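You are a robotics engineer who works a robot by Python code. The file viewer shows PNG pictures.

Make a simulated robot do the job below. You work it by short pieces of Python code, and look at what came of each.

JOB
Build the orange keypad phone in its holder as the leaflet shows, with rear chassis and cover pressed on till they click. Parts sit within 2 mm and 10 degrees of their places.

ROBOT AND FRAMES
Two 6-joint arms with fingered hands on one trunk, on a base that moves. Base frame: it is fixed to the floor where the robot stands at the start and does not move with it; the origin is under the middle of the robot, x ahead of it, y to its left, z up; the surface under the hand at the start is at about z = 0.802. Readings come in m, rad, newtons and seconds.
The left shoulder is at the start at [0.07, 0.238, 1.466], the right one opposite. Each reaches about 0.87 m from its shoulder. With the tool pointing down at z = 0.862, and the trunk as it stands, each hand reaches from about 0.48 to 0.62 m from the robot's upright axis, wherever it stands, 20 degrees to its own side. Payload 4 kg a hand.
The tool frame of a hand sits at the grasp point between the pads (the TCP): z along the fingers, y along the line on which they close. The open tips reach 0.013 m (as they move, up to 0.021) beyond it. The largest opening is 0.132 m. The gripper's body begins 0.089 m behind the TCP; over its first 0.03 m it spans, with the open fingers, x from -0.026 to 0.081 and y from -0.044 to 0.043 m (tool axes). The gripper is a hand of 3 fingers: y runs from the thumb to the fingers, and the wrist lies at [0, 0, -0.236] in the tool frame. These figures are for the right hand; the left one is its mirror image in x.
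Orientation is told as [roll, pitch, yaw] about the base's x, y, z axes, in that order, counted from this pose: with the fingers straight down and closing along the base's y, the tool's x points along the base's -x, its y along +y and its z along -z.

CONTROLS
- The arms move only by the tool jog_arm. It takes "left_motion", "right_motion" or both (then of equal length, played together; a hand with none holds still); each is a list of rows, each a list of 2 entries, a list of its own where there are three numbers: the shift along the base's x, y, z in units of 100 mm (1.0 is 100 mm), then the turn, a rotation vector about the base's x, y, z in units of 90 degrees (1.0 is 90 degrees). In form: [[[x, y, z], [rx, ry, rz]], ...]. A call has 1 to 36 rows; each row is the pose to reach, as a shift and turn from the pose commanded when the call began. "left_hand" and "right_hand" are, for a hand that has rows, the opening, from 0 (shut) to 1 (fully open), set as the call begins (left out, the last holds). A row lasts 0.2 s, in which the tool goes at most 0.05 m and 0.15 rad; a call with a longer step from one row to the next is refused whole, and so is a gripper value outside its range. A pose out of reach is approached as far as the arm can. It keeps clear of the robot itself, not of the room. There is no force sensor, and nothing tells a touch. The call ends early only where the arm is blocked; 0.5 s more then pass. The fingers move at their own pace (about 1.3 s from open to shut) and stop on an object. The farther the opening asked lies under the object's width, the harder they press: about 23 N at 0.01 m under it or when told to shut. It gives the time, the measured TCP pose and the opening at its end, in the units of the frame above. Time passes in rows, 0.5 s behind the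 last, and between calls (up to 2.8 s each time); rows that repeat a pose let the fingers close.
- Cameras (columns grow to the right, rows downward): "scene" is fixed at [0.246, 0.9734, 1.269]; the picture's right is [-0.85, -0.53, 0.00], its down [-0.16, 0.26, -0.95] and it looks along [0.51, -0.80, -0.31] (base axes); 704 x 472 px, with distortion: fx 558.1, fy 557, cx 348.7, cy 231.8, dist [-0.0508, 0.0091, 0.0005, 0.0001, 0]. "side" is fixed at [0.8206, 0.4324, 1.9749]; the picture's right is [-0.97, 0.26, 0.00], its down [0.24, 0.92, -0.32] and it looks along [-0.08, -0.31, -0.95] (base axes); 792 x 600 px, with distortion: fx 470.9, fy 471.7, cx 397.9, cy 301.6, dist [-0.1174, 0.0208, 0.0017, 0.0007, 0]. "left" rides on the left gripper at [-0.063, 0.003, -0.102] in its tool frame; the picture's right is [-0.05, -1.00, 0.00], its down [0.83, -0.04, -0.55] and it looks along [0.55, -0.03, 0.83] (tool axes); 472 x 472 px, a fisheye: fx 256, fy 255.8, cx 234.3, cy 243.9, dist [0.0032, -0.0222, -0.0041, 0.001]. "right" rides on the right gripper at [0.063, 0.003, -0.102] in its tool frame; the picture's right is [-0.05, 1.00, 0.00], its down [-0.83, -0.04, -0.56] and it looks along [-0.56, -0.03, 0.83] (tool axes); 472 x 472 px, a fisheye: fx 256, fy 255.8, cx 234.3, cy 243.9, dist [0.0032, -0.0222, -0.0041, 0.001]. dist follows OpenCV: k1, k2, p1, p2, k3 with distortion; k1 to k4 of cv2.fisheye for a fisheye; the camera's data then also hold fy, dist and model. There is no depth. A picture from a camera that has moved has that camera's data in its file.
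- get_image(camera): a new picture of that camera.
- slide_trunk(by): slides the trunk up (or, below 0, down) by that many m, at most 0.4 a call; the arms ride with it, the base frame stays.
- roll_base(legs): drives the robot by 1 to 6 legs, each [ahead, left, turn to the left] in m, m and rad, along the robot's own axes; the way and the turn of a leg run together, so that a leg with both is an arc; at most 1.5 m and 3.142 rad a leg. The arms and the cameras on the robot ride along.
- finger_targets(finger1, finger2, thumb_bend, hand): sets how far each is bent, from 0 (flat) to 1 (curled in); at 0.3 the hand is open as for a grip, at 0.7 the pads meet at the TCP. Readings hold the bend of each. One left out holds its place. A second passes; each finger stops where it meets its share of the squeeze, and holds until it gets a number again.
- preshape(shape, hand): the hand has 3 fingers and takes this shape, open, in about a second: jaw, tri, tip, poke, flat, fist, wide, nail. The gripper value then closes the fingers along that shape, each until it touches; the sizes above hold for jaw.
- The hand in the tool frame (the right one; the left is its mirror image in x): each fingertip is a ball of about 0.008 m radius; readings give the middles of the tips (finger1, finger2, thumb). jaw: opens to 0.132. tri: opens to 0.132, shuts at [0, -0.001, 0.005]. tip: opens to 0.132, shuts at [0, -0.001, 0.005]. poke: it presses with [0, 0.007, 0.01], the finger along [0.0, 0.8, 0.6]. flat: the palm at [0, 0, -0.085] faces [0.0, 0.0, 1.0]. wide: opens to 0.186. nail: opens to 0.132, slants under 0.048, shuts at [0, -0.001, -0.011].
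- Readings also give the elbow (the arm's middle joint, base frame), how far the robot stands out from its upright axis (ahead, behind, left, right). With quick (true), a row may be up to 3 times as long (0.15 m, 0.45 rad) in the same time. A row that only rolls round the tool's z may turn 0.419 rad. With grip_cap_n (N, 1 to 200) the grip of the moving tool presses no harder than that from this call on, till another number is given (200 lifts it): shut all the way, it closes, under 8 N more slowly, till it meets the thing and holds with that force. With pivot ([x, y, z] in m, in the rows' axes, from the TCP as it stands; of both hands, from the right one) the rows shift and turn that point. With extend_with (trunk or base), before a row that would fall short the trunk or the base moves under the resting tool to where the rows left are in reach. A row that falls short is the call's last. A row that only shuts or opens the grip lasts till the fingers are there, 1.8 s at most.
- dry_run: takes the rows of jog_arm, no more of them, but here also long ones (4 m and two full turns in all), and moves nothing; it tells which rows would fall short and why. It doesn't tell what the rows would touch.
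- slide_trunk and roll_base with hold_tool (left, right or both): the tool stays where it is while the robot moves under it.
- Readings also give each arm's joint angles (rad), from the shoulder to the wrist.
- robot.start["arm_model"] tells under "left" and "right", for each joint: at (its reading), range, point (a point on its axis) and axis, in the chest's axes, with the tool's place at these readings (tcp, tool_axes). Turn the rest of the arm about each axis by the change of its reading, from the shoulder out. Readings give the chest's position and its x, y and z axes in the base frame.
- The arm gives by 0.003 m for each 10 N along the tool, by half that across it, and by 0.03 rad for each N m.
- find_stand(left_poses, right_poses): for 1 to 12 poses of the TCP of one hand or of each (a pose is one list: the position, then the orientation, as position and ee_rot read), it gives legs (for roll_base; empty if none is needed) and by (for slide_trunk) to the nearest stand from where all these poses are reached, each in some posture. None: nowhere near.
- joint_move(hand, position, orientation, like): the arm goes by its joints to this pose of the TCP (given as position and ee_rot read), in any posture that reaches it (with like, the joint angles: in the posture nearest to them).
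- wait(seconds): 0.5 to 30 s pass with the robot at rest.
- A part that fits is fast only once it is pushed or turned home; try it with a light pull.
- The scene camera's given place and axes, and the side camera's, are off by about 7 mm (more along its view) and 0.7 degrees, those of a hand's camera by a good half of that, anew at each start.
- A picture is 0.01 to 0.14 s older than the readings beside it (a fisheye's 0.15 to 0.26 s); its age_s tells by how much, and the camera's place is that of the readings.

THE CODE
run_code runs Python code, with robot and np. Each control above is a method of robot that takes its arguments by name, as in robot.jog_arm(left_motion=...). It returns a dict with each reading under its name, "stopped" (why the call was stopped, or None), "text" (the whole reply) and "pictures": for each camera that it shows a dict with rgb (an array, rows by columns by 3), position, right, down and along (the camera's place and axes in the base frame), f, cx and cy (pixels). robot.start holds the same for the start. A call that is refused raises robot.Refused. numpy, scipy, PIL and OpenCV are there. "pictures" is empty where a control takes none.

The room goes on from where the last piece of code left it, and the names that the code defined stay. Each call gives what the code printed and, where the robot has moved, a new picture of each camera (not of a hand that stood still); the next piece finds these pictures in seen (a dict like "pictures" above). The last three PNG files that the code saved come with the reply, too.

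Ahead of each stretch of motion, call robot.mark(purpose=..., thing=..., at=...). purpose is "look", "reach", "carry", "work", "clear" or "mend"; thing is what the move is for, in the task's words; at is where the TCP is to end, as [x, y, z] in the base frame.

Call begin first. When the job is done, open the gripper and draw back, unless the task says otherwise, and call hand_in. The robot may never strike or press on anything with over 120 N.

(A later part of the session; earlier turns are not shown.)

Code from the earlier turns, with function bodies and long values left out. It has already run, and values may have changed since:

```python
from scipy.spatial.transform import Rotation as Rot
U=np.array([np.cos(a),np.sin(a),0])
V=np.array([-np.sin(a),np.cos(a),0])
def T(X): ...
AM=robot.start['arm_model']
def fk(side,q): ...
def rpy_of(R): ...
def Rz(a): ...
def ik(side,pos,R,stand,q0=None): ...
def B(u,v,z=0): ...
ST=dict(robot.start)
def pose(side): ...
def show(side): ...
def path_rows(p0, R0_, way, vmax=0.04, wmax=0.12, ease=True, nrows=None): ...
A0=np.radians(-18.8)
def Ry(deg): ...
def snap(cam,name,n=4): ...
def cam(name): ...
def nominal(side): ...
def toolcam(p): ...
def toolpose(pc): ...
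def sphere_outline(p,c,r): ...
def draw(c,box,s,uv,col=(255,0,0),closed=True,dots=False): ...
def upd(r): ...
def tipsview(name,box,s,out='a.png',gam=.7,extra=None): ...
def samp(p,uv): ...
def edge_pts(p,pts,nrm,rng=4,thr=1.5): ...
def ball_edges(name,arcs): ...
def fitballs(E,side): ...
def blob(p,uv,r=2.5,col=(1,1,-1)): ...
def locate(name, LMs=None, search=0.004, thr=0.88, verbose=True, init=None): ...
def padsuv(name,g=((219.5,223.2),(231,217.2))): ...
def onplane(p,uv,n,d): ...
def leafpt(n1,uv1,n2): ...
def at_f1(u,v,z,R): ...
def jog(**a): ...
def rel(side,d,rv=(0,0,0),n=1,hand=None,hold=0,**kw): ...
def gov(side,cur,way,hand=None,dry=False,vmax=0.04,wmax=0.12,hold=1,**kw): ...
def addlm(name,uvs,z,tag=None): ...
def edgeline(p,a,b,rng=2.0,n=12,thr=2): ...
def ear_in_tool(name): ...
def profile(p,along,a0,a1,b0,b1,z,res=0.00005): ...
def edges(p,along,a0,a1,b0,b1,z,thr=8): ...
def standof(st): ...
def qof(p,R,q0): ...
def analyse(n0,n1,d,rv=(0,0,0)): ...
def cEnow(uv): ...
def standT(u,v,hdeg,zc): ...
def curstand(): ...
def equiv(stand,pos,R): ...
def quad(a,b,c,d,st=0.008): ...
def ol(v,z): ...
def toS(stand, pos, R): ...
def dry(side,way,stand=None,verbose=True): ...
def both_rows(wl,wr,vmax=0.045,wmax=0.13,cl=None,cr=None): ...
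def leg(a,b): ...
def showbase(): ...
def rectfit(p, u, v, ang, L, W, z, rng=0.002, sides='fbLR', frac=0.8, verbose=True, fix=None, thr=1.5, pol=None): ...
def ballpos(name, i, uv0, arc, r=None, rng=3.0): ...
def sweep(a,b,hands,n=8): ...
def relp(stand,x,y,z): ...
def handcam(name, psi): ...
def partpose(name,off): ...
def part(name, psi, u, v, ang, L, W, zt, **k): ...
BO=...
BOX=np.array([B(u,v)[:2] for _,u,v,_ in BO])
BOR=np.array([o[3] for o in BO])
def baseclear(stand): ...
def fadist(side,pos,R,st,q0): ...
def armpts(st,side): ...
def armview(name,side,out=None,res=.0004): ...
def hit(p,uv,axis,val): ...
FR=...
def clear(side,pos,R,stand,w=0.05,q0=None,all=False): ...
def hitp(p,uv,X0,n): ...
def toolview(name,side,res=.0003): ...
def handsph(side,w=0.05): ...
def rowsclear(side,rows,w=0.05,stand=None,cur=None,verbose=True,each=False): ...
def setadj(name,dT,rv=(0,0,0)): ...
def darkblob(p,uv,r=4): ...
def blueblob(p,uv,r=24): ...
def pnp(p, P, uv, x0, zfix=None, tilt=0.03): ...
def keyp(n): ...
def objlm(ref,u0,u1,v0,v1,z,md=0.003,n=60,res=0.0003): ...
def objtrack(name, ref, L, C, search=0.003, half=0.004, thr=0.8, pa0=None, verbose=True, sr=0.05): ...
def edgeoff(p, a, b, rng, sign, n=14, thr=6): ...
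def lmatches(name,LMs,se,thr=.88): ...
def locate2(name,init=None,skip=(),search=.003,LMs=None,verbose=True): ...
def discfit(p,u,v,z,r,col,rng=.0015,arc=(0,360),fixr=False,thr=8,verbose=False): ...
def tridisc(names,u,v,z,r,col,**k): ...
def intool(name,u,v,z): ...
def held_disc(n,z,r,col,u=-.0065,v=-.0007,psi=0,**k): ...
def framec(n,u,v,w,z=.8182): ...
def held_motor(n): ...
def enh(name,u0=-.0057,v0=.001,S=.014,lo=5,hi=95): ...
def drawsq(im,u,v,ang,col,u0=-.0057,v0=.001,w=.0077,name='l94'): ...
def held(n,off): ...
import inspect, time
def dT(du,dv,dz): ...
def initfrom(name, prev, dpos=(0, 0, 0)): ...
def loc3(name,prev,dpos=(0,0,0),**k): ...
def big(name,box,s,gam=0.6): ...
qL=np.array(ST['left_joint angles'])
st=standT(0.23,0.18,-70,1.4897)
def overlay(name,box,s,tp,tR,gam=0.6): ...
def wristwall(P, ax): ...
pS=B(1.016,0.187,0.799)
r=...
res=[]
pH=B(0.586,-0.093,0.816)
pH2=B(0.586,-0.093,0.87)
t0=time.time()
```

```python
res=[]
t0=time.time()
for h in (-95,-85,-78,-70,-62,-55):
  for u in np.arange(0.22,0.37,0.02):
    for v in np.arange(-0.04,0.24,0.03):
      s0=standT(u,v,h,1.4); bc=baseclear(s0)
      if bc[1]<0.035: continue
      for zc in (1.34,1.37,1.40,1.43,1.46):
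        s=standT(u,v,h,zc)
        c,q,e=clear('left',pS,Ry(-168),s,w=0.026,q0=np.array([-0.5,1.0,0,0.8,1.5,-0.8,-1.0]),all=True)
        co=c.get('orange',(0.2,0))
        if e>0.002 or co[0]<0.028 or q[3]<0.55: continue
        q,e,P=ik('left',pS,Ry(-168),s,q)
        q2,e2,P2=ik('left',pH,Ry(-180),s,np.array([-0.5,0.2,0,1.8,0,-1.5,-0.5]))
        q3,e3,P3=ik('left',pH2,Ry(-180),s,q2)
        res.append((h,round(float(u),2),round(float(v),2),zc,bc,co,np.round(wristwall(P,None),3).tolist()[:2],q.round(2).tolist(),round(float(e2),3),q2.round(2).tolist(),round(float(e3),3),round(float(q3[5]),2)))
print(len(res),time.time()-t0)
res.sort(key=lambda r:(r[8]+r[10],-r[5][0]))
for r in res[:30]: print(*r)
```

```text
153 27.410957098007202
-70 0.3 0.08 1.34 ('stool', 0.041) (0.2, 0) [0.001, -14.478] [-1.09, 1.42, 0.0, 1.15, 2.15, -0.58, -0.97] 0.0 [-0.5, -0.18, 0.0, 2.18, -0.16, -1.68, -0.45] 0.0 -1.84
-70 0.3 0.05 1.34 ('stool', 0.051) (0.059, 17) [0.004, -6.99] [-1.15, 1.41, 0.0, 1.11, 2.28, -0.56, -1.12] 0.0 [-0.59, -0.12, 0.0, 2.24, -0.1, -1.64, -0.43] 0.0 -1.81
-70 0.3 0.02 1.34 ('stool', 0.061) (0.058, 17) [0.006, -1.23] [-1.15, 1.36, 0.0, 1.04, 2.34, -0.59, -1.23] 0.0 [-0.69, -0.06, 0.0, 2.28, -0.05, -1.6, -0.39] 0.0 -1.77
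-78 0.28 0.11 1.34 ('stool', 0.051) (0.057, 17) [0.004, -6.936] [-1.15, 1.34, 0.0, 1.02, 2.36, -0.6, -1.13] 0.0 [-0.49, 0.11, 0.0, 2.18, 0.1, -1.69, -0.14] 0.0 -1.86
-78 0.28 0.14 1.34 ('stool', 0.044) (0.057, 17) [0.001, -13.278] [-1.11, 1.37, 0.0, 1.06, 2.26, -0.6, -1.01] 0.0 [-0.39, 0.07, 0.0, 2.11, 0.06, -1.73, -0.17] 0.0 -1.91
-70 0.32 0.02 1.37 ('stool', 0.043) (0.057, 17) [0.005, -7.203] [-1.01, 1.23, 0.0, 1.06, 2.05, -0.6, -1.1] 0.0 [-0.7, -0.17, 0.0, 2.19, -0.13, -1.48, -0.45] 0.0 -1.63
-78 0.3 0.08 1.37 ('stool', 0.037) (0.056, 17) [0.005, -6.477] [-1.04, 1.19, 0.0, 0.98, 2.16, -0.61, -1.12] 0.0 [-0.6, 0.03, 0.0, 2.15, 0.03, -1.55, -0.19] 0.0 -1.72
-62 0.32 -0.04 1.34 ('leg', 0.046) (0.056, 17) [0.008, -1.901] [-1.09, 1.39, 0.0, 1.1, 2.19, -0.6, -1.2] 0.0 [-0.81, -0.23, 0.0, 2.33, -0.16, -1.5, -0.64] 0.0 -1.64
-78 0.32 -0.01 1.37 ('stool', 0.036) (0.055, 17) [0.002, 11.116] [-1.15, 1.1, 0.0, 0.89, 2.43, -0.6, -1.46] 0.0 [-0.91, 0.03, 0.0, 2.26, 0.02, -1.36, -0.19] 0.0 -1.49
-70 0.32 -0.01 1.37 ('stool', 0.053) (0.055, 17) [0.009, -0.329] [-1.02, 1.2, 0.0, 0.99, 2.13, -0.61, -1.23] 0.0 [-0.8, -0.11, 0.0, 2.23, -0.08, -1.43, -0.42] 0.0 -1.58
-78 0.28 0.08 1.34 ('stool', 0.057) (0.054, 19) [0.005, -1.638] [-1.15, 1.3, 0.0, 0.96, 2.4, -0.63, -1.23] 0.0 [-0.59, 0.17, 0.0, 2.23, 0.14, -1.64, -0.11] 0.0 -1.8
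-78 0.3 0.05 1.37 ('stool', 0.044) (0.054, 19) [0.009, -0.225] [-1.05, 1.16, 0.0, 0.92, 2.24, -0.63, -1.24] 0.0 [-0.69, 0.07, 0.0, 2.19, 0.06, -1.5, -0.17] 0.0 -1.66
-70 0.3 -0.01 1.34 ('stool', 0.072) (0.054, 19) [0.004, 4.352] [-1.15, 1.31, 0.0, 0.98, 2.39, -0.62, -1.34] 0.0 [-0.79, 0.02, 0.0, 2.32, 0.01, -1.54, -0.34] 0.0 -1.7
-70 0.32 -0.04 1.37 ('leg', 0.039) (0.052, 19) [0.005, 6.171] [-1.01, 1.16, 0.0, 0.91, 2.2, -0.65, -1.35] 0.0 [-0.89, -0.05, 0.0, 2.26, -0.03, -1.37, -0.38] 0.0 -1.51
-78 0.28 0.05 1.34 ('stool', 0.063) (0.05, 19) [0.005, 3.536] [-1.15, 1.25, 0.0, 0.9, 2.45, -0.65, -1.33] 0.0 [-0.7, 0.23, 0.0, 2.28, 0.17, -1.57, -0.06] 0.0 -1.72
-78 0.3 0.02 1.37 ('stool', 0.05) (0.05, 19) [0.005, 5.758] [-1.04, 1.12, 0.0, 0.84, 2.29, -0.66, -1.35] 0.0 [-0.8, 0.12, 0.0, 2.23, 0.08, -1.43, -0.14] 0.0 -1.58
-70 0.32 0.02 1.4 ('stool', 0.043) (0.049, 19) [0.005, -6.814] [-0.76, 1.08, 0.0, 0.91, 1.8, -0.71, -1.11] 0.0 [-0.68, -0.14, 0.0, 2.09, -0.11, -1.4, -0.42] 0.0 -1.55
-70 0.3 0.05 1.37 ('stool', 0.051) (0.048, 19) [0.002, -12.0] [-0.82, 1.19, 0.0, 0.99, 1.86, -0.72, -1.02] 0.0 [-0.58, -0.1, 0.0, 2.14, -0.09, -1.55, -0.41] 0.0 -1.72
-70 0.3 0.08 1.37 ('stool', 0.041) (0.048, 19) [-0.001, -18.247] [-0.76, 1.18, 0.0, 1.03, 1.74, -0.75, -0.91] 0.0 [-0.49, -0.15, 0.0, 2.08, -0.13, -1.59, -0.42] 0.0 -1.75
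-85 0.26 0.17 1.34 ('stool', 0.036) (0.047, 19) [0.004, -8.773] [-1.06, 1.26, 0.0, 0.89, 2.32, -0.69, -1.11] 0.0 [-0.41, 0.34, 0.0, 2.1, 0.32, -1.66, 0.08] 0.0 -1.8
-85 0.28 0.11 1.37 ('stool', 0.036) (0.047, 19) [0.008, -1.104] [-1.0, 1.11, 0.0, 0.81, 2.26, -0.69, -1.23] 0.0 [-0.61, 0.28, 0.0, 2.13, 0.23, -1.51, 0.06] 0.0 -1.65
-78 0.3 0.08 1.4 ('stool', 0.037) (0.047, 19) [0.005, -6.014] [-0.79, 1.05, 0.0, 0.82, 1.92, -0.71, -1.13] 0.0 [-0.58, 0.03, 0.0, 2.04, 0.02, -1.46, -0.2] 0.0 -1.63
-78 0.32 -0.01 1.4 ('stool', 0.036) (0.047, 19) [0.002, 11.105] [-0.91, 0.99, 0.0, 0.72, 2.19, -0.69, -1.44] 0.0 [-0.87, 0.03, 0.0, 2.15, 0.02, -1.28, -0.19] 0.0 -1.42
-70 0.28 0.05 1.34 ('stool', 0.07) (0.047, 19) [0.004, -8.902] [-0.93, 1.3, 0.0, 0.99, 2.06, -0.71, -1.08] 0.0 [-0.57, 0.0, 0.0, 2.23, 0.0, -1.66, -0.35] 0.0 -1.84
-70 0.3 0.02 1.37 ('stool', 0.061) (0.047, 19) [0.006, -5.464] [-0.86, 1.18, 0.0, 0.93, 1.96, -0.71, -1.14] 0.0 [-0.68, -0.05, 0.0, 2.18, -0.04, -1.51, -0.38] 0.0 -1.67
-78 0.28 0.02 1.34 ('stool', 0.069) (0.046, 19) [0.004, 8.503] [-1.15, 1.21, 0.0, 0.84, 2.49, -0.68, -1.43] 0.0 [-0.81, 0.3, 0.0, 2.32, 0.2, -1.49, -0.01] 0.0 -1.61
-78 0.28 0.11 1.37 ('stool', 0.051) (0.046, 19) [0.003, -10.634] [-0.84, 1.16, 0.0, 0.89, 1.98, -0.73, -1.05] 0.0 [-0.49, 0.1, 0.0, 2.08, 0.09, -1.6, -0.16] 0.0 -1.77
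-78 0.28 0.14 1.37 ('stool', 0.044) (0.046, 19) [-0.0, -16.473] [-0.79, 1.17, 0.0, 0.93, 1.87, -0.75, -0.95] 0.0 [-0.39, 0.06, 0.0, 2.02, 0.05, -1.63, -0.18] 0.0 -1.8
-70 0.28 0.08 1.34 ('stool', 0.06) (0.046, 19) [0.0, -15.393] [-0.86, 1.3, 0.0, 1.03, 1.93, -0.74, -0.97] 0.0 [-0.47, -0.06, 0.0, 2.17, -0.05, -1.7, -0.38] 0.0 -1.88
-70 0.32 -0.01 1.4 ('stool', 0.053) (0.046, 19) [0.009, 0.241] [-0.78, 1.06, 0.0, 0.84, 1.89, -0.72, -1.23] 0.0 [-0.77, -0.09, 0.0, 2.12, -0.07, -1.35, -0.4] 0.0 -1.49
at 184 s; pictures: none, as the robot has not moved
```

```python
S3=standT(0.285,0.055,-76,1.375)
cs=curstand()
print('leg',leg(cs,S3), baseclear(S3))
pr,Rr=pose('right')
sweep(cs,(S3[0],S3[1],S3[2],cs[3]),{'right':(pr,Rr,0.0)},n=8)
def tilt(psi,deg,azim=180):
    # lean top of hand toward table azimuth azim by deg
    a=np.radians(azim); d=np.cos(a)*U+np.sin(a)*V
    ax=np.cross([0,0,1.0],d); return Rot.from_rotvec(ax*np.radians(deg)).as_matrix()@Ry(psi)
pA=B(0.69,0.27,0.91); RA=Ry(-150)
q=qL.copy()
tp,tR=toolpose(cam('l103'))
rows=path_rows(tp,tR,[(tp+[0,0,0.03],tR),(B(0.64,0.03,0.90),Ry(-60)),(pA,RA)])
o=rowsclear('left',rows,w=0.026,cur=(tp,tR))
q=ik('left',pA,RA,cs,np.array([0.0,0.5,0,1.4,0.5,-1.4,0.0]))[0]
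lg=leg(cs,S3)
for t in np.linspace(0,1,7):
    th=lg[2]*t
    d=np.array([[np.sin(th),np.cos(th)-1],[1-np.cos(th),np.sin(th)]])@np.array(lg[:2])/lg[2]
    c_,s_=np.cos(cs[2]),np.sin(cs[2])
    s=(cs[0]+c_*d[0]-s_*d[1],cs[1]+s_*d[0]+c_*d[1],cs[2]+th,cs[3])
    c,q,e=clear('left',pA,RA,s,w=0.026,q0=q,all=True); print(round(t,2),c,q.round(2),round(e,4))
c,q,e=clear('left',pA,RA,S3,w=0.026,q0=q,all=True); print(c,q.round(2),round(e,4))
for p,R in [(B(0.78,0.31,0.90),Ry(-160)),(B(0.86,0.32,0.89),Ry(-168)),(B(0.93,0.31,0.88),Ry(-168)),(B(0.98,0.27,0.86),Ry(-168)),(B(1.0,0.22,0.84),Ry(-168)),(B(1.01,0.19,0.825),Ry(-168)),(pS,tilt(-168,1.5))]:
    c,q,e=clear('left',p,R,S3,w=0.026,q0=q,all=True); P=ik('left',p,R,S3,q)[2]; print(T(p).round(3),c,q.round(2),round(e,4),np.round(wristwall(P,None),3), T(P[3]).round(2))
```

```text
leg [0.03941775922766712, 0.1903840997267871, -0.6325721308906245] ('stool', 0.059)
0.0 step 0.115 [('r', [0.274, -0.568, 1.064], 0.263, 'rwall', 12)]
0.14 step 0.129 [('r', [0.245, -0.565, 1.064], 0.266, 'rwall', 12)]
0.29 step 0.143 [('r', [0.217, -0.559, 1.064], 0.272, 'rwall', 12)]
0.43 step 0.158 [('r', [0.19, -0.55, 1.064], 0.28, 'rwall', 12)]
0.57 stool 0.142 [('r', [0.163, -0.539, 1.064], 0.291, 'rwall', 12)]
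0.71 stool 0.118 [('r', [0.138, -0.526, 1.064], 0.304, 'rwall', 12)]
0.86 stool 0.09 [('r', [0.114, -0.51, 1.064], 0.32, 'rwall', 12)]
1.0 stool 0.059 [('r', [0.091, -0.493, 1.064], 0.337, 'rwall', 12)]
left 22 rows; min clear (d,sphere,row) {'orange': (0.056, 4, 18)} ikerr 0.0 q6 min -1.5 q2 0.07 1.02 elbow min 1.2 q7 -0.56 1.87
0.0 {} [-0.47  1.02  0.    1.37  1.12 -1.01 -0.56] 0.0
0.17 {} [-0.84  1.21  0.    1.51  1.27 -0.71 -0.33] 0.0
0.33 {} [-1.15  1.34  0.    1.6   1.28 -0.44 -0.07] 0.0064
0.5 {} [-1.15  1.19  0.    1.61  1.14 -0.51  0.03] 0.0303
0.67 {} [-1.15  1.03  0.    1.63  0.98 -0.59  0.14] 0.0526
0.83 {} [-1.15  0.87  0.    1.64  0.81 -0.68  0.25] 0.073
1.0 {} [-1.15  0.7   0.    1.65  0.65 -0.76  0.35] 0.0914
{} [-1.15  0.75  0.    2.14  0.38 -1.51  0.75] 0.1562
[0.78 0.31 0.9 ] {'orange': (0.046, 3)} [-1.15  0.89  0.    0.61  2.68 -1.23 -1.84] 0.1297 [ 0.092 37.673 42.612] [0.73 0.27 1.27]
[0.86 0.32 0.89] {} [-1.15  0.99  0.    0.59  2.67 -1.13 -1.88] 0.0896 [ 0.046 32.318 39.321] [0.76 0.26 1.28]
[0.93 0.31 0.88] {'wall': (0.041, 15), 'tray': (0.057, 2)} [-1.15  1.08  0.    0.63  2.63 -1.01 -1.76] 0.0556 [ 0.013 25.891 38.931] [0.78 0.24 1.29]
[0.98 0.27 0.86] {'wall': (0.023, 15), 'tray': (0.058, 5)} [-1.15  1.17  0.    0.75  2.56 -0.84 -1.58] 0.0291 [-0.001 16.303 43.096] [0.8  0.22 1.3 ]
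[1.   0.22 0.84] {'wall': (0.011, 12)} [-1.15  1.24  0.    0.9   2.45 -0.69 -1.38] 0.0131 [ 0.005  6.117 48.468] [0.81 0.2  1.31]
[1.01  0.19  0.825] {'wall': (0.001, 12)} [-1.15  1.28  0.    0.98  2.37 -0.6  -1.25] 0.0 [ 0.015 -0.327 51.535] [0.81 0.19 1.31]
[1.016 0.187 0.799] {'orange': (0.043, 19), 'orange_back': (0.054, 13), 'wall': (0.001, 12)} [-0.89  1.14  0.    0.87  2.05 -0.68 -1.17] 0.0 [ 0.013 -3.515 47.041] [0.79 0.2  1.27]
at 184 s; pictures: none, as the robot has not moved
```

```python
WAY=[(B(0.70,0.25,0.88),Ry(-168)),(B(0.78,0.305,0.875),Ry(-168)),(B(0.90,0.305,0.87),Ry(-168)),(B(0.97,0.27,0.855),Ry(-168)),(B(1.005,0.20,0.825),tilt(-168,1.5)),(pS,tilt(-168,1.5))]
res=[]; t0=time.time()
for h in (-75,-65,-55,-45,-35):
  for u in np.arange(0.20,0.36,0.025):
    for v in np.arange(-0.02,0.32,0.04):
      s0=standT(u,v,h,1.4); bc=baseclear(s0)
      if bc[1]<0.03: continue
      sh=T(relp(s0,0.07,0.238,0)); dist=np.hypot(sh[0]-1.016,sh[1]-0.187)
      for zc in (1.28,1.32,1.36,1.40,1.44,1.48):
        if np.hypot(dist,zc-1.035)>0.61: continue
        s=standT(u,v,h,zc); q=np.array([-0.5,1.0,0,0.8,1.5,-0.8,-1.0]); ok=True; mo=1; q1=0; q4=3; q6=0
        for j,(p,R) in enumerate(WAY[::-1]):
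            c,q,e=clear('left',p,R,s,w=0.026,q0=q,all=True)
            if e>0.002: ok=False;break
            if j==0: qS=q.copy(); P=ik('left',p,R,s,q)[2]; ww=np.round(wristwall(P,None),3).tolist()[:2]
            mo=min(mo,c.get('orange',(0.06,0))[0]); q1=min(q1,q[0]); q4=min(q4,q[3]); q6=min(q6,q[5])
            if mo<0.018: ok=False;break
        if not ok: continue
        q2,e2,P2=ik('left',pH,Ry(-180),s,np.array([-0.5,0.2,0,1.8,0,-1.5,-0.5]))
        q3,e3,P3=ik('left',pH2,Ry(-180),s,q2)
        res.append((h,round(float(u),3),round(float(v),2),zc,bc,mo,ww,np.round([q1,q4,q6],2).tolist(),round(float(e2+e3),3),q2.round(2).tolist(),round(float(q3[5]),2)))
print(len(res),time.time()-t0)
res.sort(key=lambda r:(-r[5]))
for r in res[:40]: print(*r)
```

```text
0 5.043007850646973
at 184 s; pictures: none, as the robot has not moved
```

```python
res=[]; t0=time.time()
for h in (-75,-65,-55,-45,-35,-20):
  for u in np.arange(0.17,0.36,0.03):
    for v in np.arange(-0.06,0.40,0.05):
      s0=standT(u,v,h,1.4); bc=baseclear(s0)
      if bc[1]<0.025: continue
      sh=T(relp(s0,0.07,0.238,0)); dist=np.hypot(sh[0]-1.016,sh[1]-0.187)
      for zc in (1.24,1.28,1.32,1.36,1.40,1.44,1.48):
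        if np.hypot(dist,zc-1.035)>0.61: continue
        s=standT(u,v,h,zc); q=np.array([-0.5,1.0,0,0.8,1.5,-0.8,-1.0]); es=[]; os_=[]
        for j,(p,R) in enumerate(WAY[::-1]):
            c,q,e=clear('left',p,R,s,w=0.026,q0=q,all=True)
            if j==0:
                qS=q.copy(); P=ik('left',p,R,s,q)[2]; ww=np.round(wristwall(P,None),3).tolist()[:2]
                if e>0.002 or c.get('orange',(0.06,0))[0]<0.012: break
            es.append(round(float(e),3)); os_.append(c.get('orange',(0.06,0)))
        if len(es)<6: continue
        res.append((h,round(float(u),3),round(float(v),2),zc,bc[1],ww,qS.round(2).tolist()[:4],es,os_))
print(len(res),time.time()-t0)
res.sort(key=lambda r:(sum(r[7]),-r[8][0][0]))
for r in res[:28]: print(*r)
```

```text
69 16.135409593582153
-45 0.35 -0.01 1.44 0.044 [0.009, -9.97] [0.03, 0.73, 0.0, 0.84] [0.0, 0.0, 0.0, 0.0, 0.036, 0.032] [(0.012, 19), (0.028, 18), (0.059, 12), (0.052, 12), (0.039, 6), (0.041, 4)]
-55 0.35 -0.01 1.44 0.044 [0.008, -11.644] [-0.29, 0.88, 0.0, 0.9] [0.0, 0.0, 0.0, 0.026, 0.068, 0.065] [(0.028, 19), (0.042, 17), (0.059, 12), (0.052, 12), (0.039, 6), (0.041, 4)]
-65 0.23 0.29 1.28 0.027 [0.001, -29.782] [0.36, 0.87, 0.0, 0.84] [0.0, 0.0, 0.004, 0.052, 0.08, 0.044] [(0.012, 19), (0.029, 18), (0.059, 12), (0.046, 15), (0.039, 6), (0.041, 4)]
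-55 0.32 0.04 1.4 0.039 [0.005, -19.373] [-0.21, 0.92, 0.0, 0.99] [0.0, 0.0, 0.0, 0.042, 0.078, 0.061] [(0.017, 19), (0.037, 17), (0.059, 12), (0.052, 12), (0.033, 15), (0.041, 4)]
-65 0.26 0.19 1.36 0.03 [0.003, -25.594] [-0.0, 0.93, 0.0, 0.87] [0.0, 0.0, 0.008, 0.054, 0.081, 0.047] [(0.012, 19), (0.035, 17), (0.059, 12), (0.052, 12), (0.039, 6), (0.041, 4)]
-65 0.29 0.09 1.4 0.045 [0.005, -17.703] [-0.31, 0.98, 0.0, 0.87] [0.0, 0.0, 0.007, 0.049, 0.09, 0.07] [(0.024, 19), (0.043, 17), (0.059, 12), (0.052, 12), (0.021, 15), (0.041, 4)]
-55 0.32 -0.01 1.4 0.068 [0.008, -12.368] [-0.3, 0.97, 0.0, 0.93] [0.0, 0.0, 0.002, 0.043, 0.091, 0.085] [(0.02, 19), (0.039, 17), (0.059, 12), (0.052, 12), (0.03, 15), (0.041, 4)]
-65 0.35 -0.01 1.44 0.033 [0.011, -6.602] [-0.6, 0.95, 0.0, 0.88] [0.0, 0.0, 0.006, 0.042, 0.088, 0.095] [(0.044, 19), (0.053, 17), (0.059, 12), (0.052, 12), (0.039, 6), (0.041, 4)]
-65 0.23 0.29 1.24 0.027 [0.001, -33.483] [0.31, 0.95, 0.0, 0.97] [0.0, 0.0, 0.018, 0.066, 0.095, 0.056] [(0.021, 19), (0.033, 17), (0.059, 12), (0.048, 16), (0.039, 6), (0.041, 4)]
-65 0.26 0.14 1.36 0.051 [0.004, -22.035] [-0.16, 1.01, 0.0, 0.88] [0.0, 0.0, 0.016, 0.06, 0.099, 0.07] [(0.013, 19), (0.037, 17), (0.059, 12), (0.052, 12), (0.039, 6), (0.041, 4)]
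-55 0.35 -0.01 1.4 0.044 [0.005, -19.386] [-0.47, 1.02, 0.0, 1.11] [0.0, 0.0, 0.015, 0.055, 0.098, 0.087] [(0.031, 19), (0.048, 17), (0.059, 12), (0.052, 12), (-0.0, 15), (0.041, 4)]
-75 0.29 0.14 1.4 0.033 [0.005, -19.978] [-0.57, 1.05, 0.0, 0.9] [0.0, 0.0, 0.023, 0.064, 0.105, 0.079] [(0.038, 19), (0.053, 17), (0.059, 12), (0.052, 12), (0.031, 15), (0.041, 4)]
-55 0.29 -0.01 1.36 0.09 [0.008, -11.764] [-0.28, 1.05, 0.0, 0.93] [0.0, 0.0, 0.014, 0.054, 0.108, 0.105] [(0.012, 19), (0.036, 17), (0.059, 12), (0.052, 12), (0.039, 6), (0.041, 4)]
-65 0.26 0.19 1.32 0.03 [0.001, -31.461] [-0.14, 1.06, 0.0, 1.04] [0.0, 0.0, 0.031, 0.078, 0.106, 0.066] [(0.019, 19), (0.04, 17), (0.059, 12), (0.052, 12), (0.039, 6), (0.041, 4)]
-55 0.32 0.04 1.36 0.039 [0.003, -25.716] [-0.36, 1.06, 0.0, 1.17] [0.0, 0.0, 0.028, 0.069, 0.105, 0.08] [(0.022, 19), (0.044, 17), (0.059, 12), (0.052, 12), (0.034, 15), (0.041, 4)]
-65 0.32 0.04 1.4 0.039 [0.006, -17.349] [-0.6, 1.06, 0.0, 1.01] [0.0, 0.0, 0.022, 0.061, 0.108, 0.093] [(0.04, 19), (0.054, 17), (0.059, 12), (0.052, 12), (0.009, 15), (0.041, 4)]
-65 0.26 0.09 1.36 0.072 [0.006, -16.411] [-0.3, 1.07, 0.0, 0.86] [0.0, 0.0, 0.019, 0.061, 0.113, 0.093] [(0.016, 19), (0.039, 17), (0.059, 12), (0.052, 12), (0.019, 16), (0.041, 4)]
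-55 0.29 0.09 1.32 0.035 [0.002, -28.649] [-0.17, 1.04, 0.0, 1.17] [0.0, 0.0, 0.03, 0.077, 0.11, 0.075] [(0.014, 19), (0.037, 17), (0.059, 12), (0.052, 12), (0.039, 6), (0.041, 4)]
-65 0.32 -0.01 1.4 0.06 [0.011, -6.833] [-0.67, 1.07, 0.0, 0.92] [0.0, 0.0, 0.019, 0.055, 0.104, 0.116] [(0.04, 19), (0.053, 17), (0.059, 12), (0.052, 12), (0.039, 6), (0.041, 4)]
-65 0.29 0.09 1.36 0.045 [0.003, -24.176] [-0.53, 1.14, 0.0, 1.06] [0.0, 0.0, 0.033, 0.075, 0.117, 0.089] [(0.032, 19), (0.052, 17), (0.059, 12), (0.052, 12), (0.035, 15), (0.041, 4)]
-55 0.32 -0.01 1.36 0.068 [0.005, -18.757] [-0.49, 1.13, 0.0, 1.11] [0.0, 0.0, 0.029, 0.068, 0.119, 0.105] [(0.026, 19), (0.049, 17), (0.059, 12), (0.052, 12), (0.039, 6), (0.041, 4)]
-55 0.32 -0.06 1.36 0.032 [0.009, -9.41] [-0.59, 1.16, 0.0, 1.02] [0.0, 0.0, 0.025, 0.06, 0.112, 0.128] [(0.029, 19), (0.05, 17), (0.059, 12), (0.052, 12), (0.039, 6), (0.041, 4)]
-45 0.35 -0.01 1.32 0.044 [0.002, -27.931] [-0.3, 1.08, 0.0, 1.36] [0.0, 0.0, 0.037, 0.082, 0.117, 0.089] [(0.015, 19), (0.041, 17), (0.059, 12), (0.052, 12), (0.039, 6), (0.041, 4)]
-65 0.23 0.24 1.24 0.036 [0.001, -33.623] [0.09, 1.09, 0.0, 1.05] [0.0, 0.0, 0.036, 0.085, 0.123, 0.083] [(0.02, 19), (0.035, 17), (0.059, 12), (0.052, 12), (0.039, 6), (0.041, 4)]
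-65 0.35 -0.01 1.4 0.033 [0.008, -12.397] [-0.85, 1.12, 0.0, 1.09] [0.0, 0.001, 0.033, 0.068, 0.114, 0.117] [(0.051, 17), (0.06, 0), (0.059, 12), (0.052, 12), (0.039, 6), (0.041, 4)]
-65 0.26 0.14 1.32 0.051 [0.002, -27.85] [-0.34, 1.16, 0.0, 1.05] [0.0, 0.0, 0.039, 0.083, 0.125, 0.088] [(0.021, 19), (0.046, 17), (0.059, 12), (0.052, 12), (0.039, 6), (0.041, 4)]
-55 0.26 0.14 1.24 0.031 [0.001, -32.27] [0.04, 1.08, 0.0, 1.22] [0.0, 0.0, 0.035, 0.085, 0.126, 0.089] [(0.017, 19), (0.033, 17), (0.059, 12), (0.052, 12), (0.03, 15), (0.041, 4)]
-75 0.26 0.14 1.36 0.057 [0.005, -17.722] [-0.63, 1.16, 0.0, 0.89] [0.0, 0.0, 0.033, 0.074, 0.128, 0.102] [(0.032, 19), (0.052, 17), (0.059, 12), (0.052, 12), (0.039, 6), (0.041, 4)]
at 184 s; pictures: none, as the robot has not moved
```

```python
def testway(s,way,q,w=0.026,side='left',pr=True):
    out=[]
    for p,R in way:
        c,q,e=clear(side,p,R,s,w=w,q0=q,all=True); P=ik(side,p,R,s,q)[2]
        out.append((c,q.copy(),e))
        if pr: print(T(p).round(3),c,q.round(2),round(float(e),4),'elbow',T(P[3]).round(2))
    return out
for (u,v,h) in [(0.285,0.055,-76),(0.30,0.0,-68),(0.27,0.12,-76)]:
    s=standT(u,v,h,1.489); print(u,v,h,baseclear(s))
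    way=[(B(0.586,-0.093,0.816),Ry(-180)),(B(0.64,-0.10,0.95),Ry(-175)),(B(0.72,-0.09,1.04),Ry(-170)),(B(0.80,-0.07,1.095),Ry(-168)),(B(0.90,-0.02,1.10),Ry(-168)),(B(0.98,0.05,1.09),Ry(-168)),(B(0.995,0.12,1.03),Ry(-168)),(B(1.0,0.18,0.94),Ry(-168))]
    o=testway(s,way,np.array([-0.5,0.2,0,1.8,0,-1.5,-0.5]))
    s=standT(u,v,h,1.375)
    testway(s,[(B(1.0,0.18,0.826),Ry(-168)),(pS,tilt(-168,1.5))],o[-1][1])
```

```text
0.285 0.055 -76 ('stool', 0.059)
[ 0.586 -0.093  0.816] {} [-0.52  0.06  0.    1.71  0.05 -1.19 -0.24] 0.0 elbow [0.52 0.18 1.2 ]
[ 0.64 -0.1   0.95] {} [-0.6   0.41  0.    2.16  0.34 -1.52  0.07] 0.0 elbow [0.62 0.21 1.23]
[ 0.72 -0.09  1.04] {'shelf': (0.033, 24)} [-0.86  1.57  0.    2.28  0.93 -1.    0.85] 0.0113 elbow [0.85 0.11 1.47]
[ 0.8   -0.07   1.095] {'shelf': (0.027, 24)} [-0.63  1.57  0.    2.11  1.24 -1.27  0.59] 0.0627 elbow [0.85 0.1  1.47]
[ 0.9  -0.02  1.1 ] {'orange': (0.038, 2), 'shelf': (0.026, 24)} [-0.63  1.57  0.    1.54  1.63 -1.29 -0.09] 0.0905 elbow [0.85 0.1  1.47]
[0.98 0.05 1.09] {'wall': (-0.028, 16), 'shelf': (0.031, 24)} [-0.87  1.57  0.    0.95  2.2  -1.21 -0.88] 0.0823 elbow [0.85 0.11 1.47]
[0.995 0.12  1.03 ] {'wall': (-0.029, 15), 'shelf': (0.049, 24)} [-1.15  1.49  0.    0.9   2.51 -0.94 -1.2 ] 0.0561 elbow [0.84 0.14 1.45]
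[1.   0.18 0.94] {'orange': (0.033, 13), 'wall': (0.011, 12)} [-1.15  1.29  0.    1.02  2.35 -0.6  -1.21] 0.0052 elbow [0.81 0.19 1.43]
[1.    0.18  0.826] {'orange': (0.057, 17), 'orange_back': (0.047, 13), 'wall': (0.011, 12)} [-1.15  1.29  0.    1.02  2.35 -0.6  -1.21] 0.0052 elbow [0.81 0.19 1.31]
[1.016 0.187 0.799] {'orange': (0.043, 19), 'orange_back': (0.054, 13), 'wall': (0.001, 12)} [-0.89  1.14  0.    0.87  2.05 -0.68 -1.17] 0.0 elbow [0.79 0.2  1.27]
0.3 0.0 -68 ('stool', 0.071)
[ 0.586 -0.093  0.816] {} [-0.59 -0.03  0.    1.75 -0.03 -1.16 -0.39] 0.0 elbow [0.48 0.16 1.21]
[ 0.64 -0.1   0.95] {} [-0.64  0.25  0.    2.2   0.2  -1.55 -0.15] 0.0 elbow [0.56 0.2  1.22]
[ 0.72 -0.09  1.04] {} [-0.84  1.44  0.    2.36  0.85 -1.09  0.7 ] 0.0 elbow [0.84 0.16 1.44]
[ 0.8   -0.07   1.095] {'shelf': (0.026, 24)} [-0.64  1.57  0.    2.21  1.17 -1.26  0.57] 0.0495 elbow [0.85 0.12 1.47]
[ 0.9  -0.02  1.1 ] {'orange': (0.038, 2), 'shelf': (0.025, 24)} [-0.59  1.57  0.    1.72  1.5  -1.29 -0.01] 0.0793 elbow [0.85 0.12 1.47]
[0.98 0.05 1.09] {'wall': (-0.032, 15), 'shelf': (0.028, 24)} [-0.73  1.57  0.    1.15  1.95 -1.21 -0.73] 0.078 elbow [0.85 0.13 1.47]
[0.995 0.12  1.03 ] {'wall': (-0.027, 15), 'shelf': (0.037, 24)} [-1.15  1.57  0.    1.01  2.46 -0.88 -1.19] 0.055 elbow [0.85 0.14 1.46]
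[1.   0.18 0.94] {'orange': (0.033, 13), 'wall': (0.011, 12)} [-1.15  1.36  0.    1.1   2.27 -0.55 -1.19] 0.0012 elbow [0.82 0.19 1.43]
[1.    0.18  0.826] {'orange': (0.057, 17), 'orange_back': (0.047, 13), 'wall': (0.011, 12)} [-1.15  1.36  0.    1.1   2.27 -0.55 -1.19] 0.0012 elbow [0.82 0.19 1.32]
[1.016 0.187 0.799] {'orange': (0.041, 19), 'orange_back': (0.054, 13), 'wall': (0.001, 12)} [-0.81  1.15  0.    0.92  1.89 -0.71 -1.15] 0.0 elbow [0.79 0.2  1.26]
0.27 0.12 -76 ('stool', 0.058)
[ 0.586 -0.093  0.816] {} [-0.34  0.05  0.    1.59  0.05 -1.26 -0.24] 0.0 elbow [0.51 0.19 1.18]
[ 0.64 -0.1   0.95] {} [-0.37  0.33  0.    2.02  0.3  -1.63 -0.02] 0.0 elbow [0.6  0.21 1.19]
[ 0.72 -0.09  1.04] {} [-0.43  1.01  0.    2.15  0.88 -1.49  0.41] 0.0 elbow [0.77 0.22 1.32]
[ 0.8   -0.07   1.095] {'shelf': (0.029, 24)} [-0.54  1.57  0.    2.01  1.33 -1.19  0.46] 0.0278 elbow [0.84 0.16 1.47]
[ 0.9  -0.02  1.1 ] {'orange': (0.038, 2), 'shelf': (0.028, 24)} [-0.54  1.57  0.    1.58  1.59 -1.24 -0.03] 0.0537 elbow [0.84 0.16 1.47]
[0.98 0.05 1.09] {'wall': (-0.004, 15), 'shelf': (0.031, 24)} [-0.68  1.57  0.    1.13  1.92 -1.18 -0.59] 0.0565 elbow [0.83 0.17 1.47]
[0.995 0.12  1.03 ] {'wall': (-0.008, 15), 'shelf': (0.039, 24)} [-1.06  1.57  0.    1.02  2.34 -0.88 -0.95] 0.042 elbow [0.83 0.18 1.46]
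[1.   0.18 0.94] {'orange': (0.033, 13), 'wall': (0.011, 12)} [-1.    1.32  0.    1.06  2.08 -0.64 -0.95] 0.0 elbow [0.81 0.24 1.42]
[1.    0.18  0.826] {'orange': (0.053, 17), 'orange_back': (0.047, 13), 'wall': (0.011, 12)} [-1.    1.32  0.    1.06  2.08 -0.64 -0.95] 0.0 elbow [0.81 0.24 1.31]
[1.016 0.187 0.799] {'orange': (0.036, 19), 'orange_back': (0.054, 13), 'wall': (0.001, 12)} [-0.69  1.13  0.    0.86  1.78 -0.78 -0.98] 0.0 elbow [0.78 0.24 1.25]
at 184 s; pictures: none, as the robot has not moved
```

```python
WAY=[(B(0.965,0.285,0.862),Ry(-168)),(B(0.99,0.235,0.84),Ry(-168)),(B(1.008,0.195,0.82),tilt(-168,1.5)),(pS,tilt(-168,1.5))]
res=[]; t0=time.time()
for h in (-66,-60,-55,-50,-45,-40):
  for u in np.arange(0.30,0.42,0.02):
    for v in np.arange(-0.07,0.10,0.02):
      s0=standT(u,v,h,1.4); bc=baseclear(s0)
      if bc[1]<0.025: continue
      sh=T(relp(s0,0.07,0.238,0)); dist=np.hypot(sh[0]-1.016,sh[1]-0.187)
      for zc in (1.40,1.43,1.46,1.489):
        if np.hypot(dist,zc-1.035)>0.625: continue
        s=standT(u,v,h,zc); q=np.array([-0.5,1.0,0,0.8,1.5,-0.8,-1.0]); ok=True; mo=1; q1=0; q4=3; q6=0
        for j,(p,R) in enumerate(WAY[::-1]):
            c,q,e=clear('left',p,R,s,w=0.026,q0=q,all=True)
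            if e>0.002: ok=False;break
            if j==0: qS=q.copy(); P=ik('left',p,R,s,q)[2]; ww=np.round(wristwall(P,None),3).tolist()[:2]
            mo=min(mo,c.get('orange',(0.06,0))[0]); q1=min(q1,q[0]); q4=min(q4,q[3]); q6=min(q6,q[5])
            if mo<0.015: ok=False;break
        if not ok: continue
        res.append((h,round(float(u),3),round(float(v),2),zc,bc,mo,ww,np.round([q1,q4,q6],2).tolist(),qS.round(2).tolist()))
print(len(res),time.time()-t0)
res.sort(key=lambda r:(-r[5]))
for r in res[:40]: print(*r)
```

```text
52 7.663673162460327
-66 0.36 -0.03 1.46 ('stool', 0.031) 0.045 [0.014, 1.965] [-1.15, 0.74, -0.69] [-0.56, 0.89, 0.0, 0.74, 1.6, -0.69, -1.25]
-66 0.34 0.01 1.46 ('stool', 0.033) 0.039 [0.013, -2.471] [-1.1, 0.71, -0.76] [-0.42, 0.88, 0.0, 0.71, 1.46, -0.76, -1.18]
-60 0.36 -0.03 1.46 ('leg', 0.036) 0.039 [0.013, -3.308] [-1.07, 0.78, -0.77] [-0.41, 0.87, 0.0, 0.78, 1.37, -0.77, -1.17]
-60 0.36 -0.01 1.46 ('stool', 0.031) 0.038 [0.01, -7.835] [-1.07, 0.83, -0.79] [-0.4, 0.87, 0.0, 0.83, 1.31, -0.79, -1.09]
-66 0.32 0.07 1.46 ('stool', 0.026) 0.033 [0.01, -8.35] [-1.0, 0.67, -0.84] [-0.24, 0.85, 0.0, 0.67, 1.27, -0.84, -1.09]
-60 0.34 -0.01 1.46 ('stool', 0.048) 0.033 [0.014, -1.804] [-0.97, 0.68, -0.82] [-0.27, 0.85, 0.0, 0.68, 1.3, -0.82, -1.2]
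-60 0.34 0.01 1.46 ('stool', 0.038) 0.033 [0.011, -6.121] [-0.97, 0.73, -0.84] [-0.26, 0.85, 0.0, 0.73, 1.24, -0.84, -1.13]
-60 0.34 0.03 1.46 ('stool', 0.028) 0.032 [0.009, -9.924] [-0.96, 0.77, -0.86] [-0.24, 0.83, 0.0, 0.77, 1.18, -0.86, -1.06]
-55 0.36 -0.03 1.46 ('leg', 0.034) 0.032 [0.012, -5.539] [-0.94, 0.79, -0.85] [-0.27, 0.84, 0.0, 0.79, 1.19, -0.85, -1.14]
-55 0.36 -0.01 1.46 ('stool', 0.035) 0.031 [0.009, -9.386] [-0.93, 0.84, -0.87] [-0.25, 0.82, 0.0, 0.84, 1.14, -0.87, -1.08]
-66 0.3 0.05 1.43 ('stool', 0.053) 0.028 [0.011, -6.781] [-1.15, 0.7, -0.86] [-0.31, 0.93, 0.0, 0.7, 1.38, -0.86, -1.12]
-66 0.3 0.07 1.43 ('stool', 0.045) 0.028 [0.009, -10.432] [-1.15, 0.73, -0.88] [-0.28, 0.92, 0.0, 0.73, 1.33, -0.88, -1.05]
-60 0.32 -0.03 1.43 ('leg', 0.056) 0.028 [0.015, 0.157] [-1.1, 0.69, -0.86] [-0.32, 0.93, 0.0, 0.69, 1.41, -0.86, -1.24]
-60 0.32 -0.01 1.43 ('stool', 0.065) 0.028 [0.012, -4.307] [-1.12, 0.75, -0.87] [-0.32, 0.93, 0.0, 0.75, 1.35, -0.87, -1.16]
-66 0.3 0.09 1.43 ('stool', 0.037) 0.027 [0.007, -13.652] [-1.15, 0.76, -0.9] [-0.25, 0.91, 0.0, 0.76, 1.27, -0.9, -1.0]
-60 0.32 0.01 1.43 ('stool', 0.055) 0.027 [0.01, -8.287] [-1.13, 0.79, -0.88] [-0.3, 0.92, 0.0, 0.79, 1.29, -0.88, -1.09]
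-60 0.32 0.03 1.43 ('stool', 0.045) 0.027 [0.008, -11.834] [-1.12, 0.83, -0.9] [-0.28, 0.91, 0.0, 0.83, 1.24, -0.9, -1.03]
-55 0.34 -0.05 1.43 ('leg', 0.029) 0.027 [0.013, -3.706] [-1.08, 0.81, -0.88] [-0.31, 0.92, 0.0, 0.81, 1.3, -0.88, -1.17]
-55 0.34 -0.01 1.46 ('stool', 0.052) 0.027 [0.013, -3.455] [-0.82, 0.68, -0.89] [-0.12, 0.81, 0.0, 0.68, 1.13, -0.89, -1.19]
-60 0.32 0.05 1.43 ('stool', 0.035) 0.026 [0.007, -14.974] [-1.11, 0.86, -0.93] [-0.25, 0.89, 0.0, 0.86, 1.18, -0.93, -0.98]
-55 0.34 -0.03 1.43 ('leg', 0.045) 0.026 [0.01, -7.729] [-1.09, 0.86, -0.89] [-0.3, 0.91, 0.0, 0.86, 1.24, -0.89, -1.11]
-55 0.34 0.01 1.46 ('stool', 0.04) 0.026 [0.011, -7.151] [-0.8, 0.72, -0.91] [-0.11, 0.8, 0.0, 0.72, 1.07, -0.91, -1.12]
-55 0.34 -0.01 1.43 ('stool', 0.052) 0.025 [0.008, -11.327] [-1.09, 0.89, -0.92] [-0.28, 0.9, 0.0, 0.89, 1.19, -0.92, -1.05]
-55 0.34 0.03 1.46 ('stool', 0.029) 0.025 [0.009, -10.375] [-0.78, 0.75, -0.94] [-0.09, 0.78, 0.0, 0.75, 1.02, -0.93, -1.07]
-50 0.36 -0.03 1.46 ('leg', 0.029) 0.025 [0.011, -6.032] [-0.76, 0.78, -0.93] [-0.12, 0.78, 0.0, 0.78, 1.03, -0.93, -1.15]
-60 0.32 0.07 1.43 ('stool', 0.025) 0.024 [0.005, -17.732] [-1.07, 0.88, -0.95] [-0.21, 0.87, 0.0, 0.88, 1.12, -0.95, -0.94]
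-55 0.34 0.01 1.43 ('stool', 0.04) 0.024 [0.007, -14.524] [-1.07, 0.93, -0.94] [-0.25, 0.88, 0.0, 0.93, 1.13, -0.94, -0.99]
-55 0.34 0.03 1.43 ('stool', 0.029) 0.023 [0.006, -17.343] [-1.03, 0.95, -0.97] [-0.22, 0.86, 0.0, 0.95, 1.07, -0.97, -0.95]
-50 0.36 -0.01 1.46 ('stool', 0.038) 0.023 [0.01, -9.318] [-0.74, 0.81, -0.96] [-0.1, 0.76, 0.0, 0.81, 0.98, -0.95, -1.09]
-55 0.32 -0.03 1.43 ('leg', 0.057) 0.022 [0.014, -1.889] [-0.93, 0.7, -0.93] [-0.16, 0.89, 0.0, 0.7, 1.21, -0.93, -1.21]
-50 0.36 -0.03 1.43 ('leg', 0.029) 0.022 [0.008, -12.873] [-1.01, 0.97, -0.96] [-0.25, 0.87, 0.0, 0.97, 1.08, -0.96, -1.03]
-50 0.36 0.01 1.46 ('stool', 0.025) 0.022 [0.008, -12.205] [-0.71, 0.84, -0.99] [-0.08, 0.74, 0.0, 0.84, 0.92, -0.97, -1.05]
-60 0.3 0.05 1.43 ('stool', 0.053) 0.021 [0.01, -8.774] [-0.95, 0.7, -0.95] [-0.11, 0.87, 0.0, 0.7, 1.15, -0.95, -1.1]
-55 0.32 -0.01 1.43 ('stool', 0.068) 0.021 [0.012, -5.742] [-0.93, 0.75, -0.95] [-0.15, 0.88, 0.0, 0.75, 1.16, -0.95, -1.15]
-50 0.34 0.01 1.46 ('stool', 0.04) 0.021 [0.011, -6.729] [-0.6, 0.69, -1.0] [0.04, 0.73, 0.0, 0.69, 0.91, -0.97, -1.15]
-60 0.3 0.07 1.43 ('stool', 0.043) 0.02 [0.008, -11.719] [-0.92, 0.72, -0.97] [-0.08, 0.85, 0.0, 0.72, 1.1, -0.97, -1.05]
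-55 0.32 0.01 1.43 ('stool', 0.057) 0.02 [0.01, -9.129] [-0.92, 0.78, -0.97] [-0.13, 0.86, 0.0, 0.78, 1.11, -0.97, -1.09]
-50 0.34 0.03 1.46 ('stool', 0.028) 0.02 [0.009, -9.528] [-0.57, 0.71, -1.03] [0.06, 0.71, 0.0, 0.71, 0.86, -0.99, -1.1]
-50 0.36 -0.01 1.43 ('stool', 0.038) 0.02 [0.006, -15.765] [-0.98, 1.0, -0.99] [-0.22, 0.84, 0.0, 1.0, 1.03, -0.99, -0.98]
-60 0.3 0.09 1.43 ('stool', 0.033) 0.019 [0.007, -14.272] [-0.88, 0.74, -1.0] [-0.05, 0.83, 0.0, 0.74, 1.04, -0.99, -1.01]
at 184 s; pictures: none, as the robot has not moved
```

```python
S4=standT(0.335,-0.01,-58,1.4886); S4l=standT(0.335,-0.01,-58,1.45)
cs=curstand(); print('leg',leg(cs,S4),baseclear(S4))
pE,RE=B(0.955,0.295,0.90),Ry(-168)
pP,RP=equiv(S4,pE,RE); print('pre pose',T(pP).round(3),np.degrees(rpy_of(RP))[2]-np.degrees(A0))
tp,tR=toolpose(cam('l103'))
way=[(tp+[0,0,0.028],tR),(B(0.615,0.0,0.885),Ry(-45)),(B(0.61,0.22,0.90),Ry(-100)),(pP,RP)]
rows=path_rows(tp,tR,way)
o=rowsclear('left',rows,w=0.026,cur=(tp,tR))
print(robot.dry_run(left_motion=rows)['text'][:400])
qP=ik('left',pP,RP,cs,np.array([-0.8,1.0,0,1.0,1.5,-0.8,-1.0]))[0]; print(qP.round(2))
lg=leg(cs,S4)
def arcst(a,lg,t,zc=None):
    th=lg[2]*t
    d=np.array([[np.sin(th),np.cos(th)-1],[1-np.cos(th),np.sin(th)]])@np.array(lg[:2])/lg[2] if abs(lg[2])>1e-6 else t*np.array(lg[:2])
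    return d,th
# leg() returns the arc's parameters
def stand_on(a,lg,t):
    d,th=arcst(a,lg,t); c_,s_=np.cos(a[2]),np.sin(a[2])
    return (a[0]+c_*d[0]-s_*d[1],a[1]+s_*d[0]+c_*d[1],a[2]+th,a[3])
print(np.round(stand_on(cs,lg,1),4),np.round(S4,4))
def ride(a,b,p,R):
    Rr=Rz(b[2]-a[2]); return np.array([b[0],b[1],b[3]])+Rr@(p-np.array([a[0],a[1],a[3]])),Rr@R
for t in np.linspace(0,1,11):
    s=stand_on(cs,lg,t); p,R=ride(cs,s,pP,RP)
    c,q,e=clear('left',p,R,s,w=0.026,q0=qP,all=True); print(round(t,1),T(p).round(3),c,round(float(e),4),baseclear(s))
o=testway(S4l,[(B(0.955,0.295,0.861),Ry(-168))]+WAY[1:],qP)
```

```text
leg [0.15005669268697852, 0.1745104741272101, -0.31841286553164516] ('stool', 0.054)
pre pose [0.599 0.472 0.9  ] -149.75628666237012
left 21 rows; min clear (d,sphere,row) {} ikerr 0.0 q6 min -1.48 q2 0.07 1.26 elbow min 1.12 q7 -1.23 1.87
every row is in reach
left fingertips at the last pose, as now bent (base frame): [[0.71, 0.242, 0.911], [0.734, 0.245, 0.91], [0.717, 0.27, 0.911]]
[-1.02  1.18  0.    1.12  1.95 -0.55 -1.23]
[ 0.3139 -0.1174 -1.3404  1.4886] [ 0.3139 -0.1174 -1.3404  1.4886]
0.0 [0.599 0.472 0.9  ] {} 0.0 ('step', 0.115)
0.1 [0.637 0.46  0.9  ] {} 0.0 ('step', 0.116)
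0.2 [0.675 0.446 0.9  ] {} 0.0 ('step', 0.118)
0.3 [0.712 0.431 0.9  ] {} 0.0 ('step', 0.121)
0.4 [0.748 0.415 0.9  ] {} 0.0 ('step', 0.121)
0.5 [0.784 0.398 0.9  ] {} 0.0 ('step', 0.122)
0.6 [0.82  0.379 0.9  ] {} 0.0 ('step', 0.123)
0.7 [0.854 0.36  0.9  ] {} 0.0 ('stool', 0.107)
0.8 [0.889 0.339 0.9  ] {} 0.0 ('stool', 0.09)
0.9 [0.922 0.318 0.9  ] {} 0.0 ('stool', 0.072)
1.0 [0.955 0.295 0.9  ] {'orange': (0.056, 13), 'wall': (0.056, 12)} 0.0 ('stool', 0.054)
[0.955 0.295 0.861] {'wall': (0.056, 12), 'tray': (0.043, 0)} [-1.02  1.18  0.    1.12  1.94 -0.55 -1.23] 0.0 elbow [0.78 0.29 1.36]
[0.99  0.235 0.84 ] {'orange': (0.053, 17), 'wall': (0.021, 12), 'tray': (0.053, 5)} [-0.64  1.05  0.    1.    1.54 -0.77 -1.09] 0.0 elbow [0.77 0.27 1.3 ]
[1.008 0.195 0.82 ] {'orange': (0.04, 17), 'orange_back': (0.057, 13), 'wall': (0.009, 12)} [-0.41  0.94  0.    0.91  1.33 -0.84 -1.05] 0.0 elbow [0.77 0.24 1.27]
[1.016 0.187 0.799] {'orange': (0.029, 19), 'orange_back': (0.054, 13), 'wall': (0.001, 12)} [-0.24  0.86  0.    0.72  1.25 -0.87 -1.17] 0.0 elbow [0.77 0.2  1.24]
at 184 s; pictures: scene, side
```

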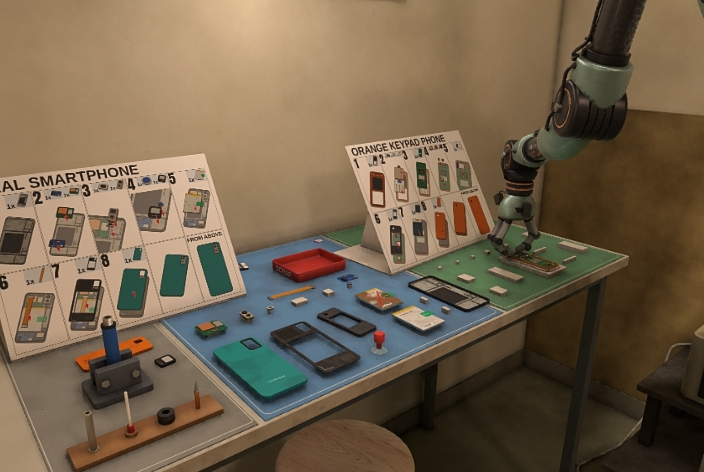

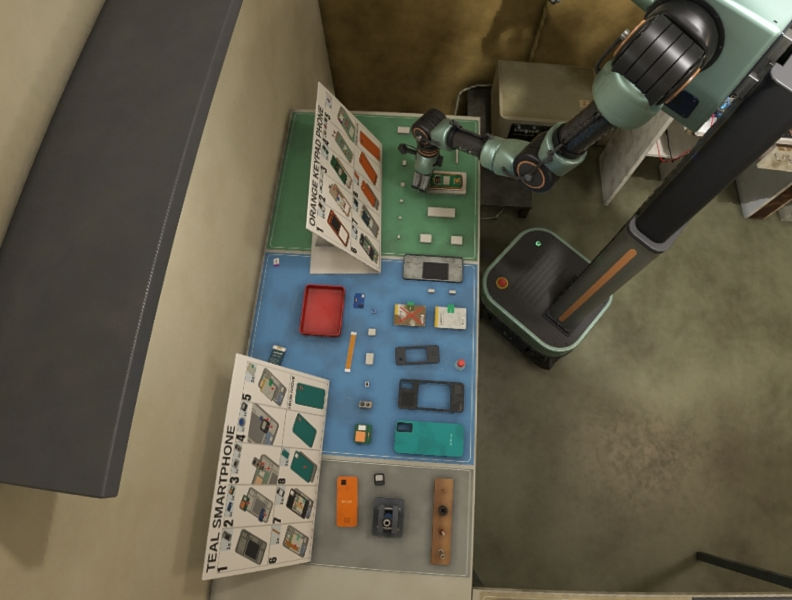

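```python
robot.mark(purpose='reach', thing='SIM card', at=[float(x) for x in pS])
r=jog(left_motion=rows+[rows[-1]])
show('left')
snap('left','l104')
print(ST['left_elbow'], T(np.array(ST['left_elbow'])).round(3))
```

```text
left pos [0.7209 0.2542 0.8987] T [0.6005 0.473  0.8987] rpy [   0.2    0.5 -168.6] w 0.011 q [-1.012, 1.18, 0.0, 1.124, 1.93, -0.541, -1.22] base [0.0963, -0.0452, -1.022] chest 1.4901 t 189.3
[0.5372, 0.2527, 1.4024] [0.427 0.412 1.402]
at 189 s; pictures: scene, left, side
```

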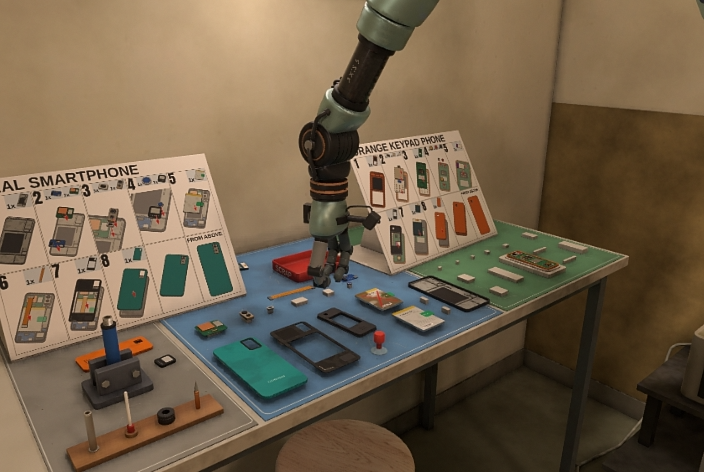

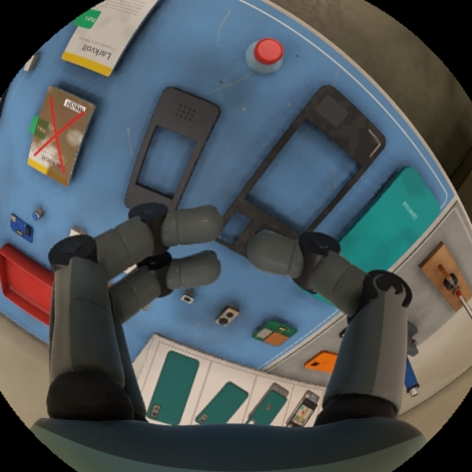

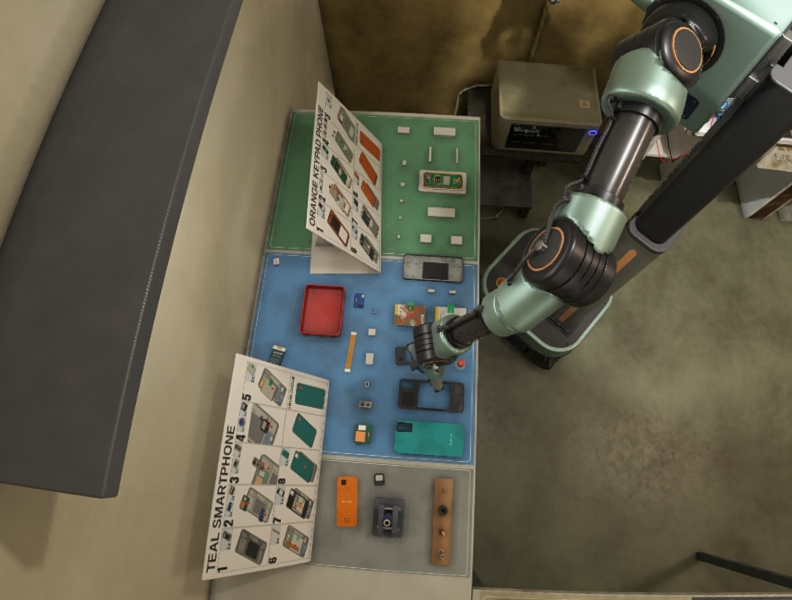

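```python
r=locate('l104')
cs=curstand(); lg=leg(cs,S4); print(lg)
r=robot.roll_base(legs=[lg]); upd(r); showbase(); show('left')
snap('left','l105'); snap('scene','c105'); snap('side','s105')
r=locate('l105',search=0.012)
```

```text
l104 n 36 med 0.15 adj [-0.0004 -0.0021  0.0016 -0.0026  0.002  -0.0004] tool T [0.5977 0.4723 0.8978] rpy [   0.24    0.44 -168.69]
[0.15009483451832653, 0.1746033725647351, -0.31841286553164516]
stand T [ 0.3365 -0.001 ] heading rel -57.69 chest 1.4905 stopped None t 191.7
left pos [ 1.0017 -0.0233  0.8994] T [0.9558 0.3008 0.8994] rpy [  0.1   0.3 173.5] w 0.011 q [-1.011, 1.182, 0.0, 1.124, 1.93, -0.546, -1.218] base [0.3182, -0.1094, -1.335] chest 1.4905 t 191.7
few landmarks 1
at 192 s; pictures: scene, right, left, side
```

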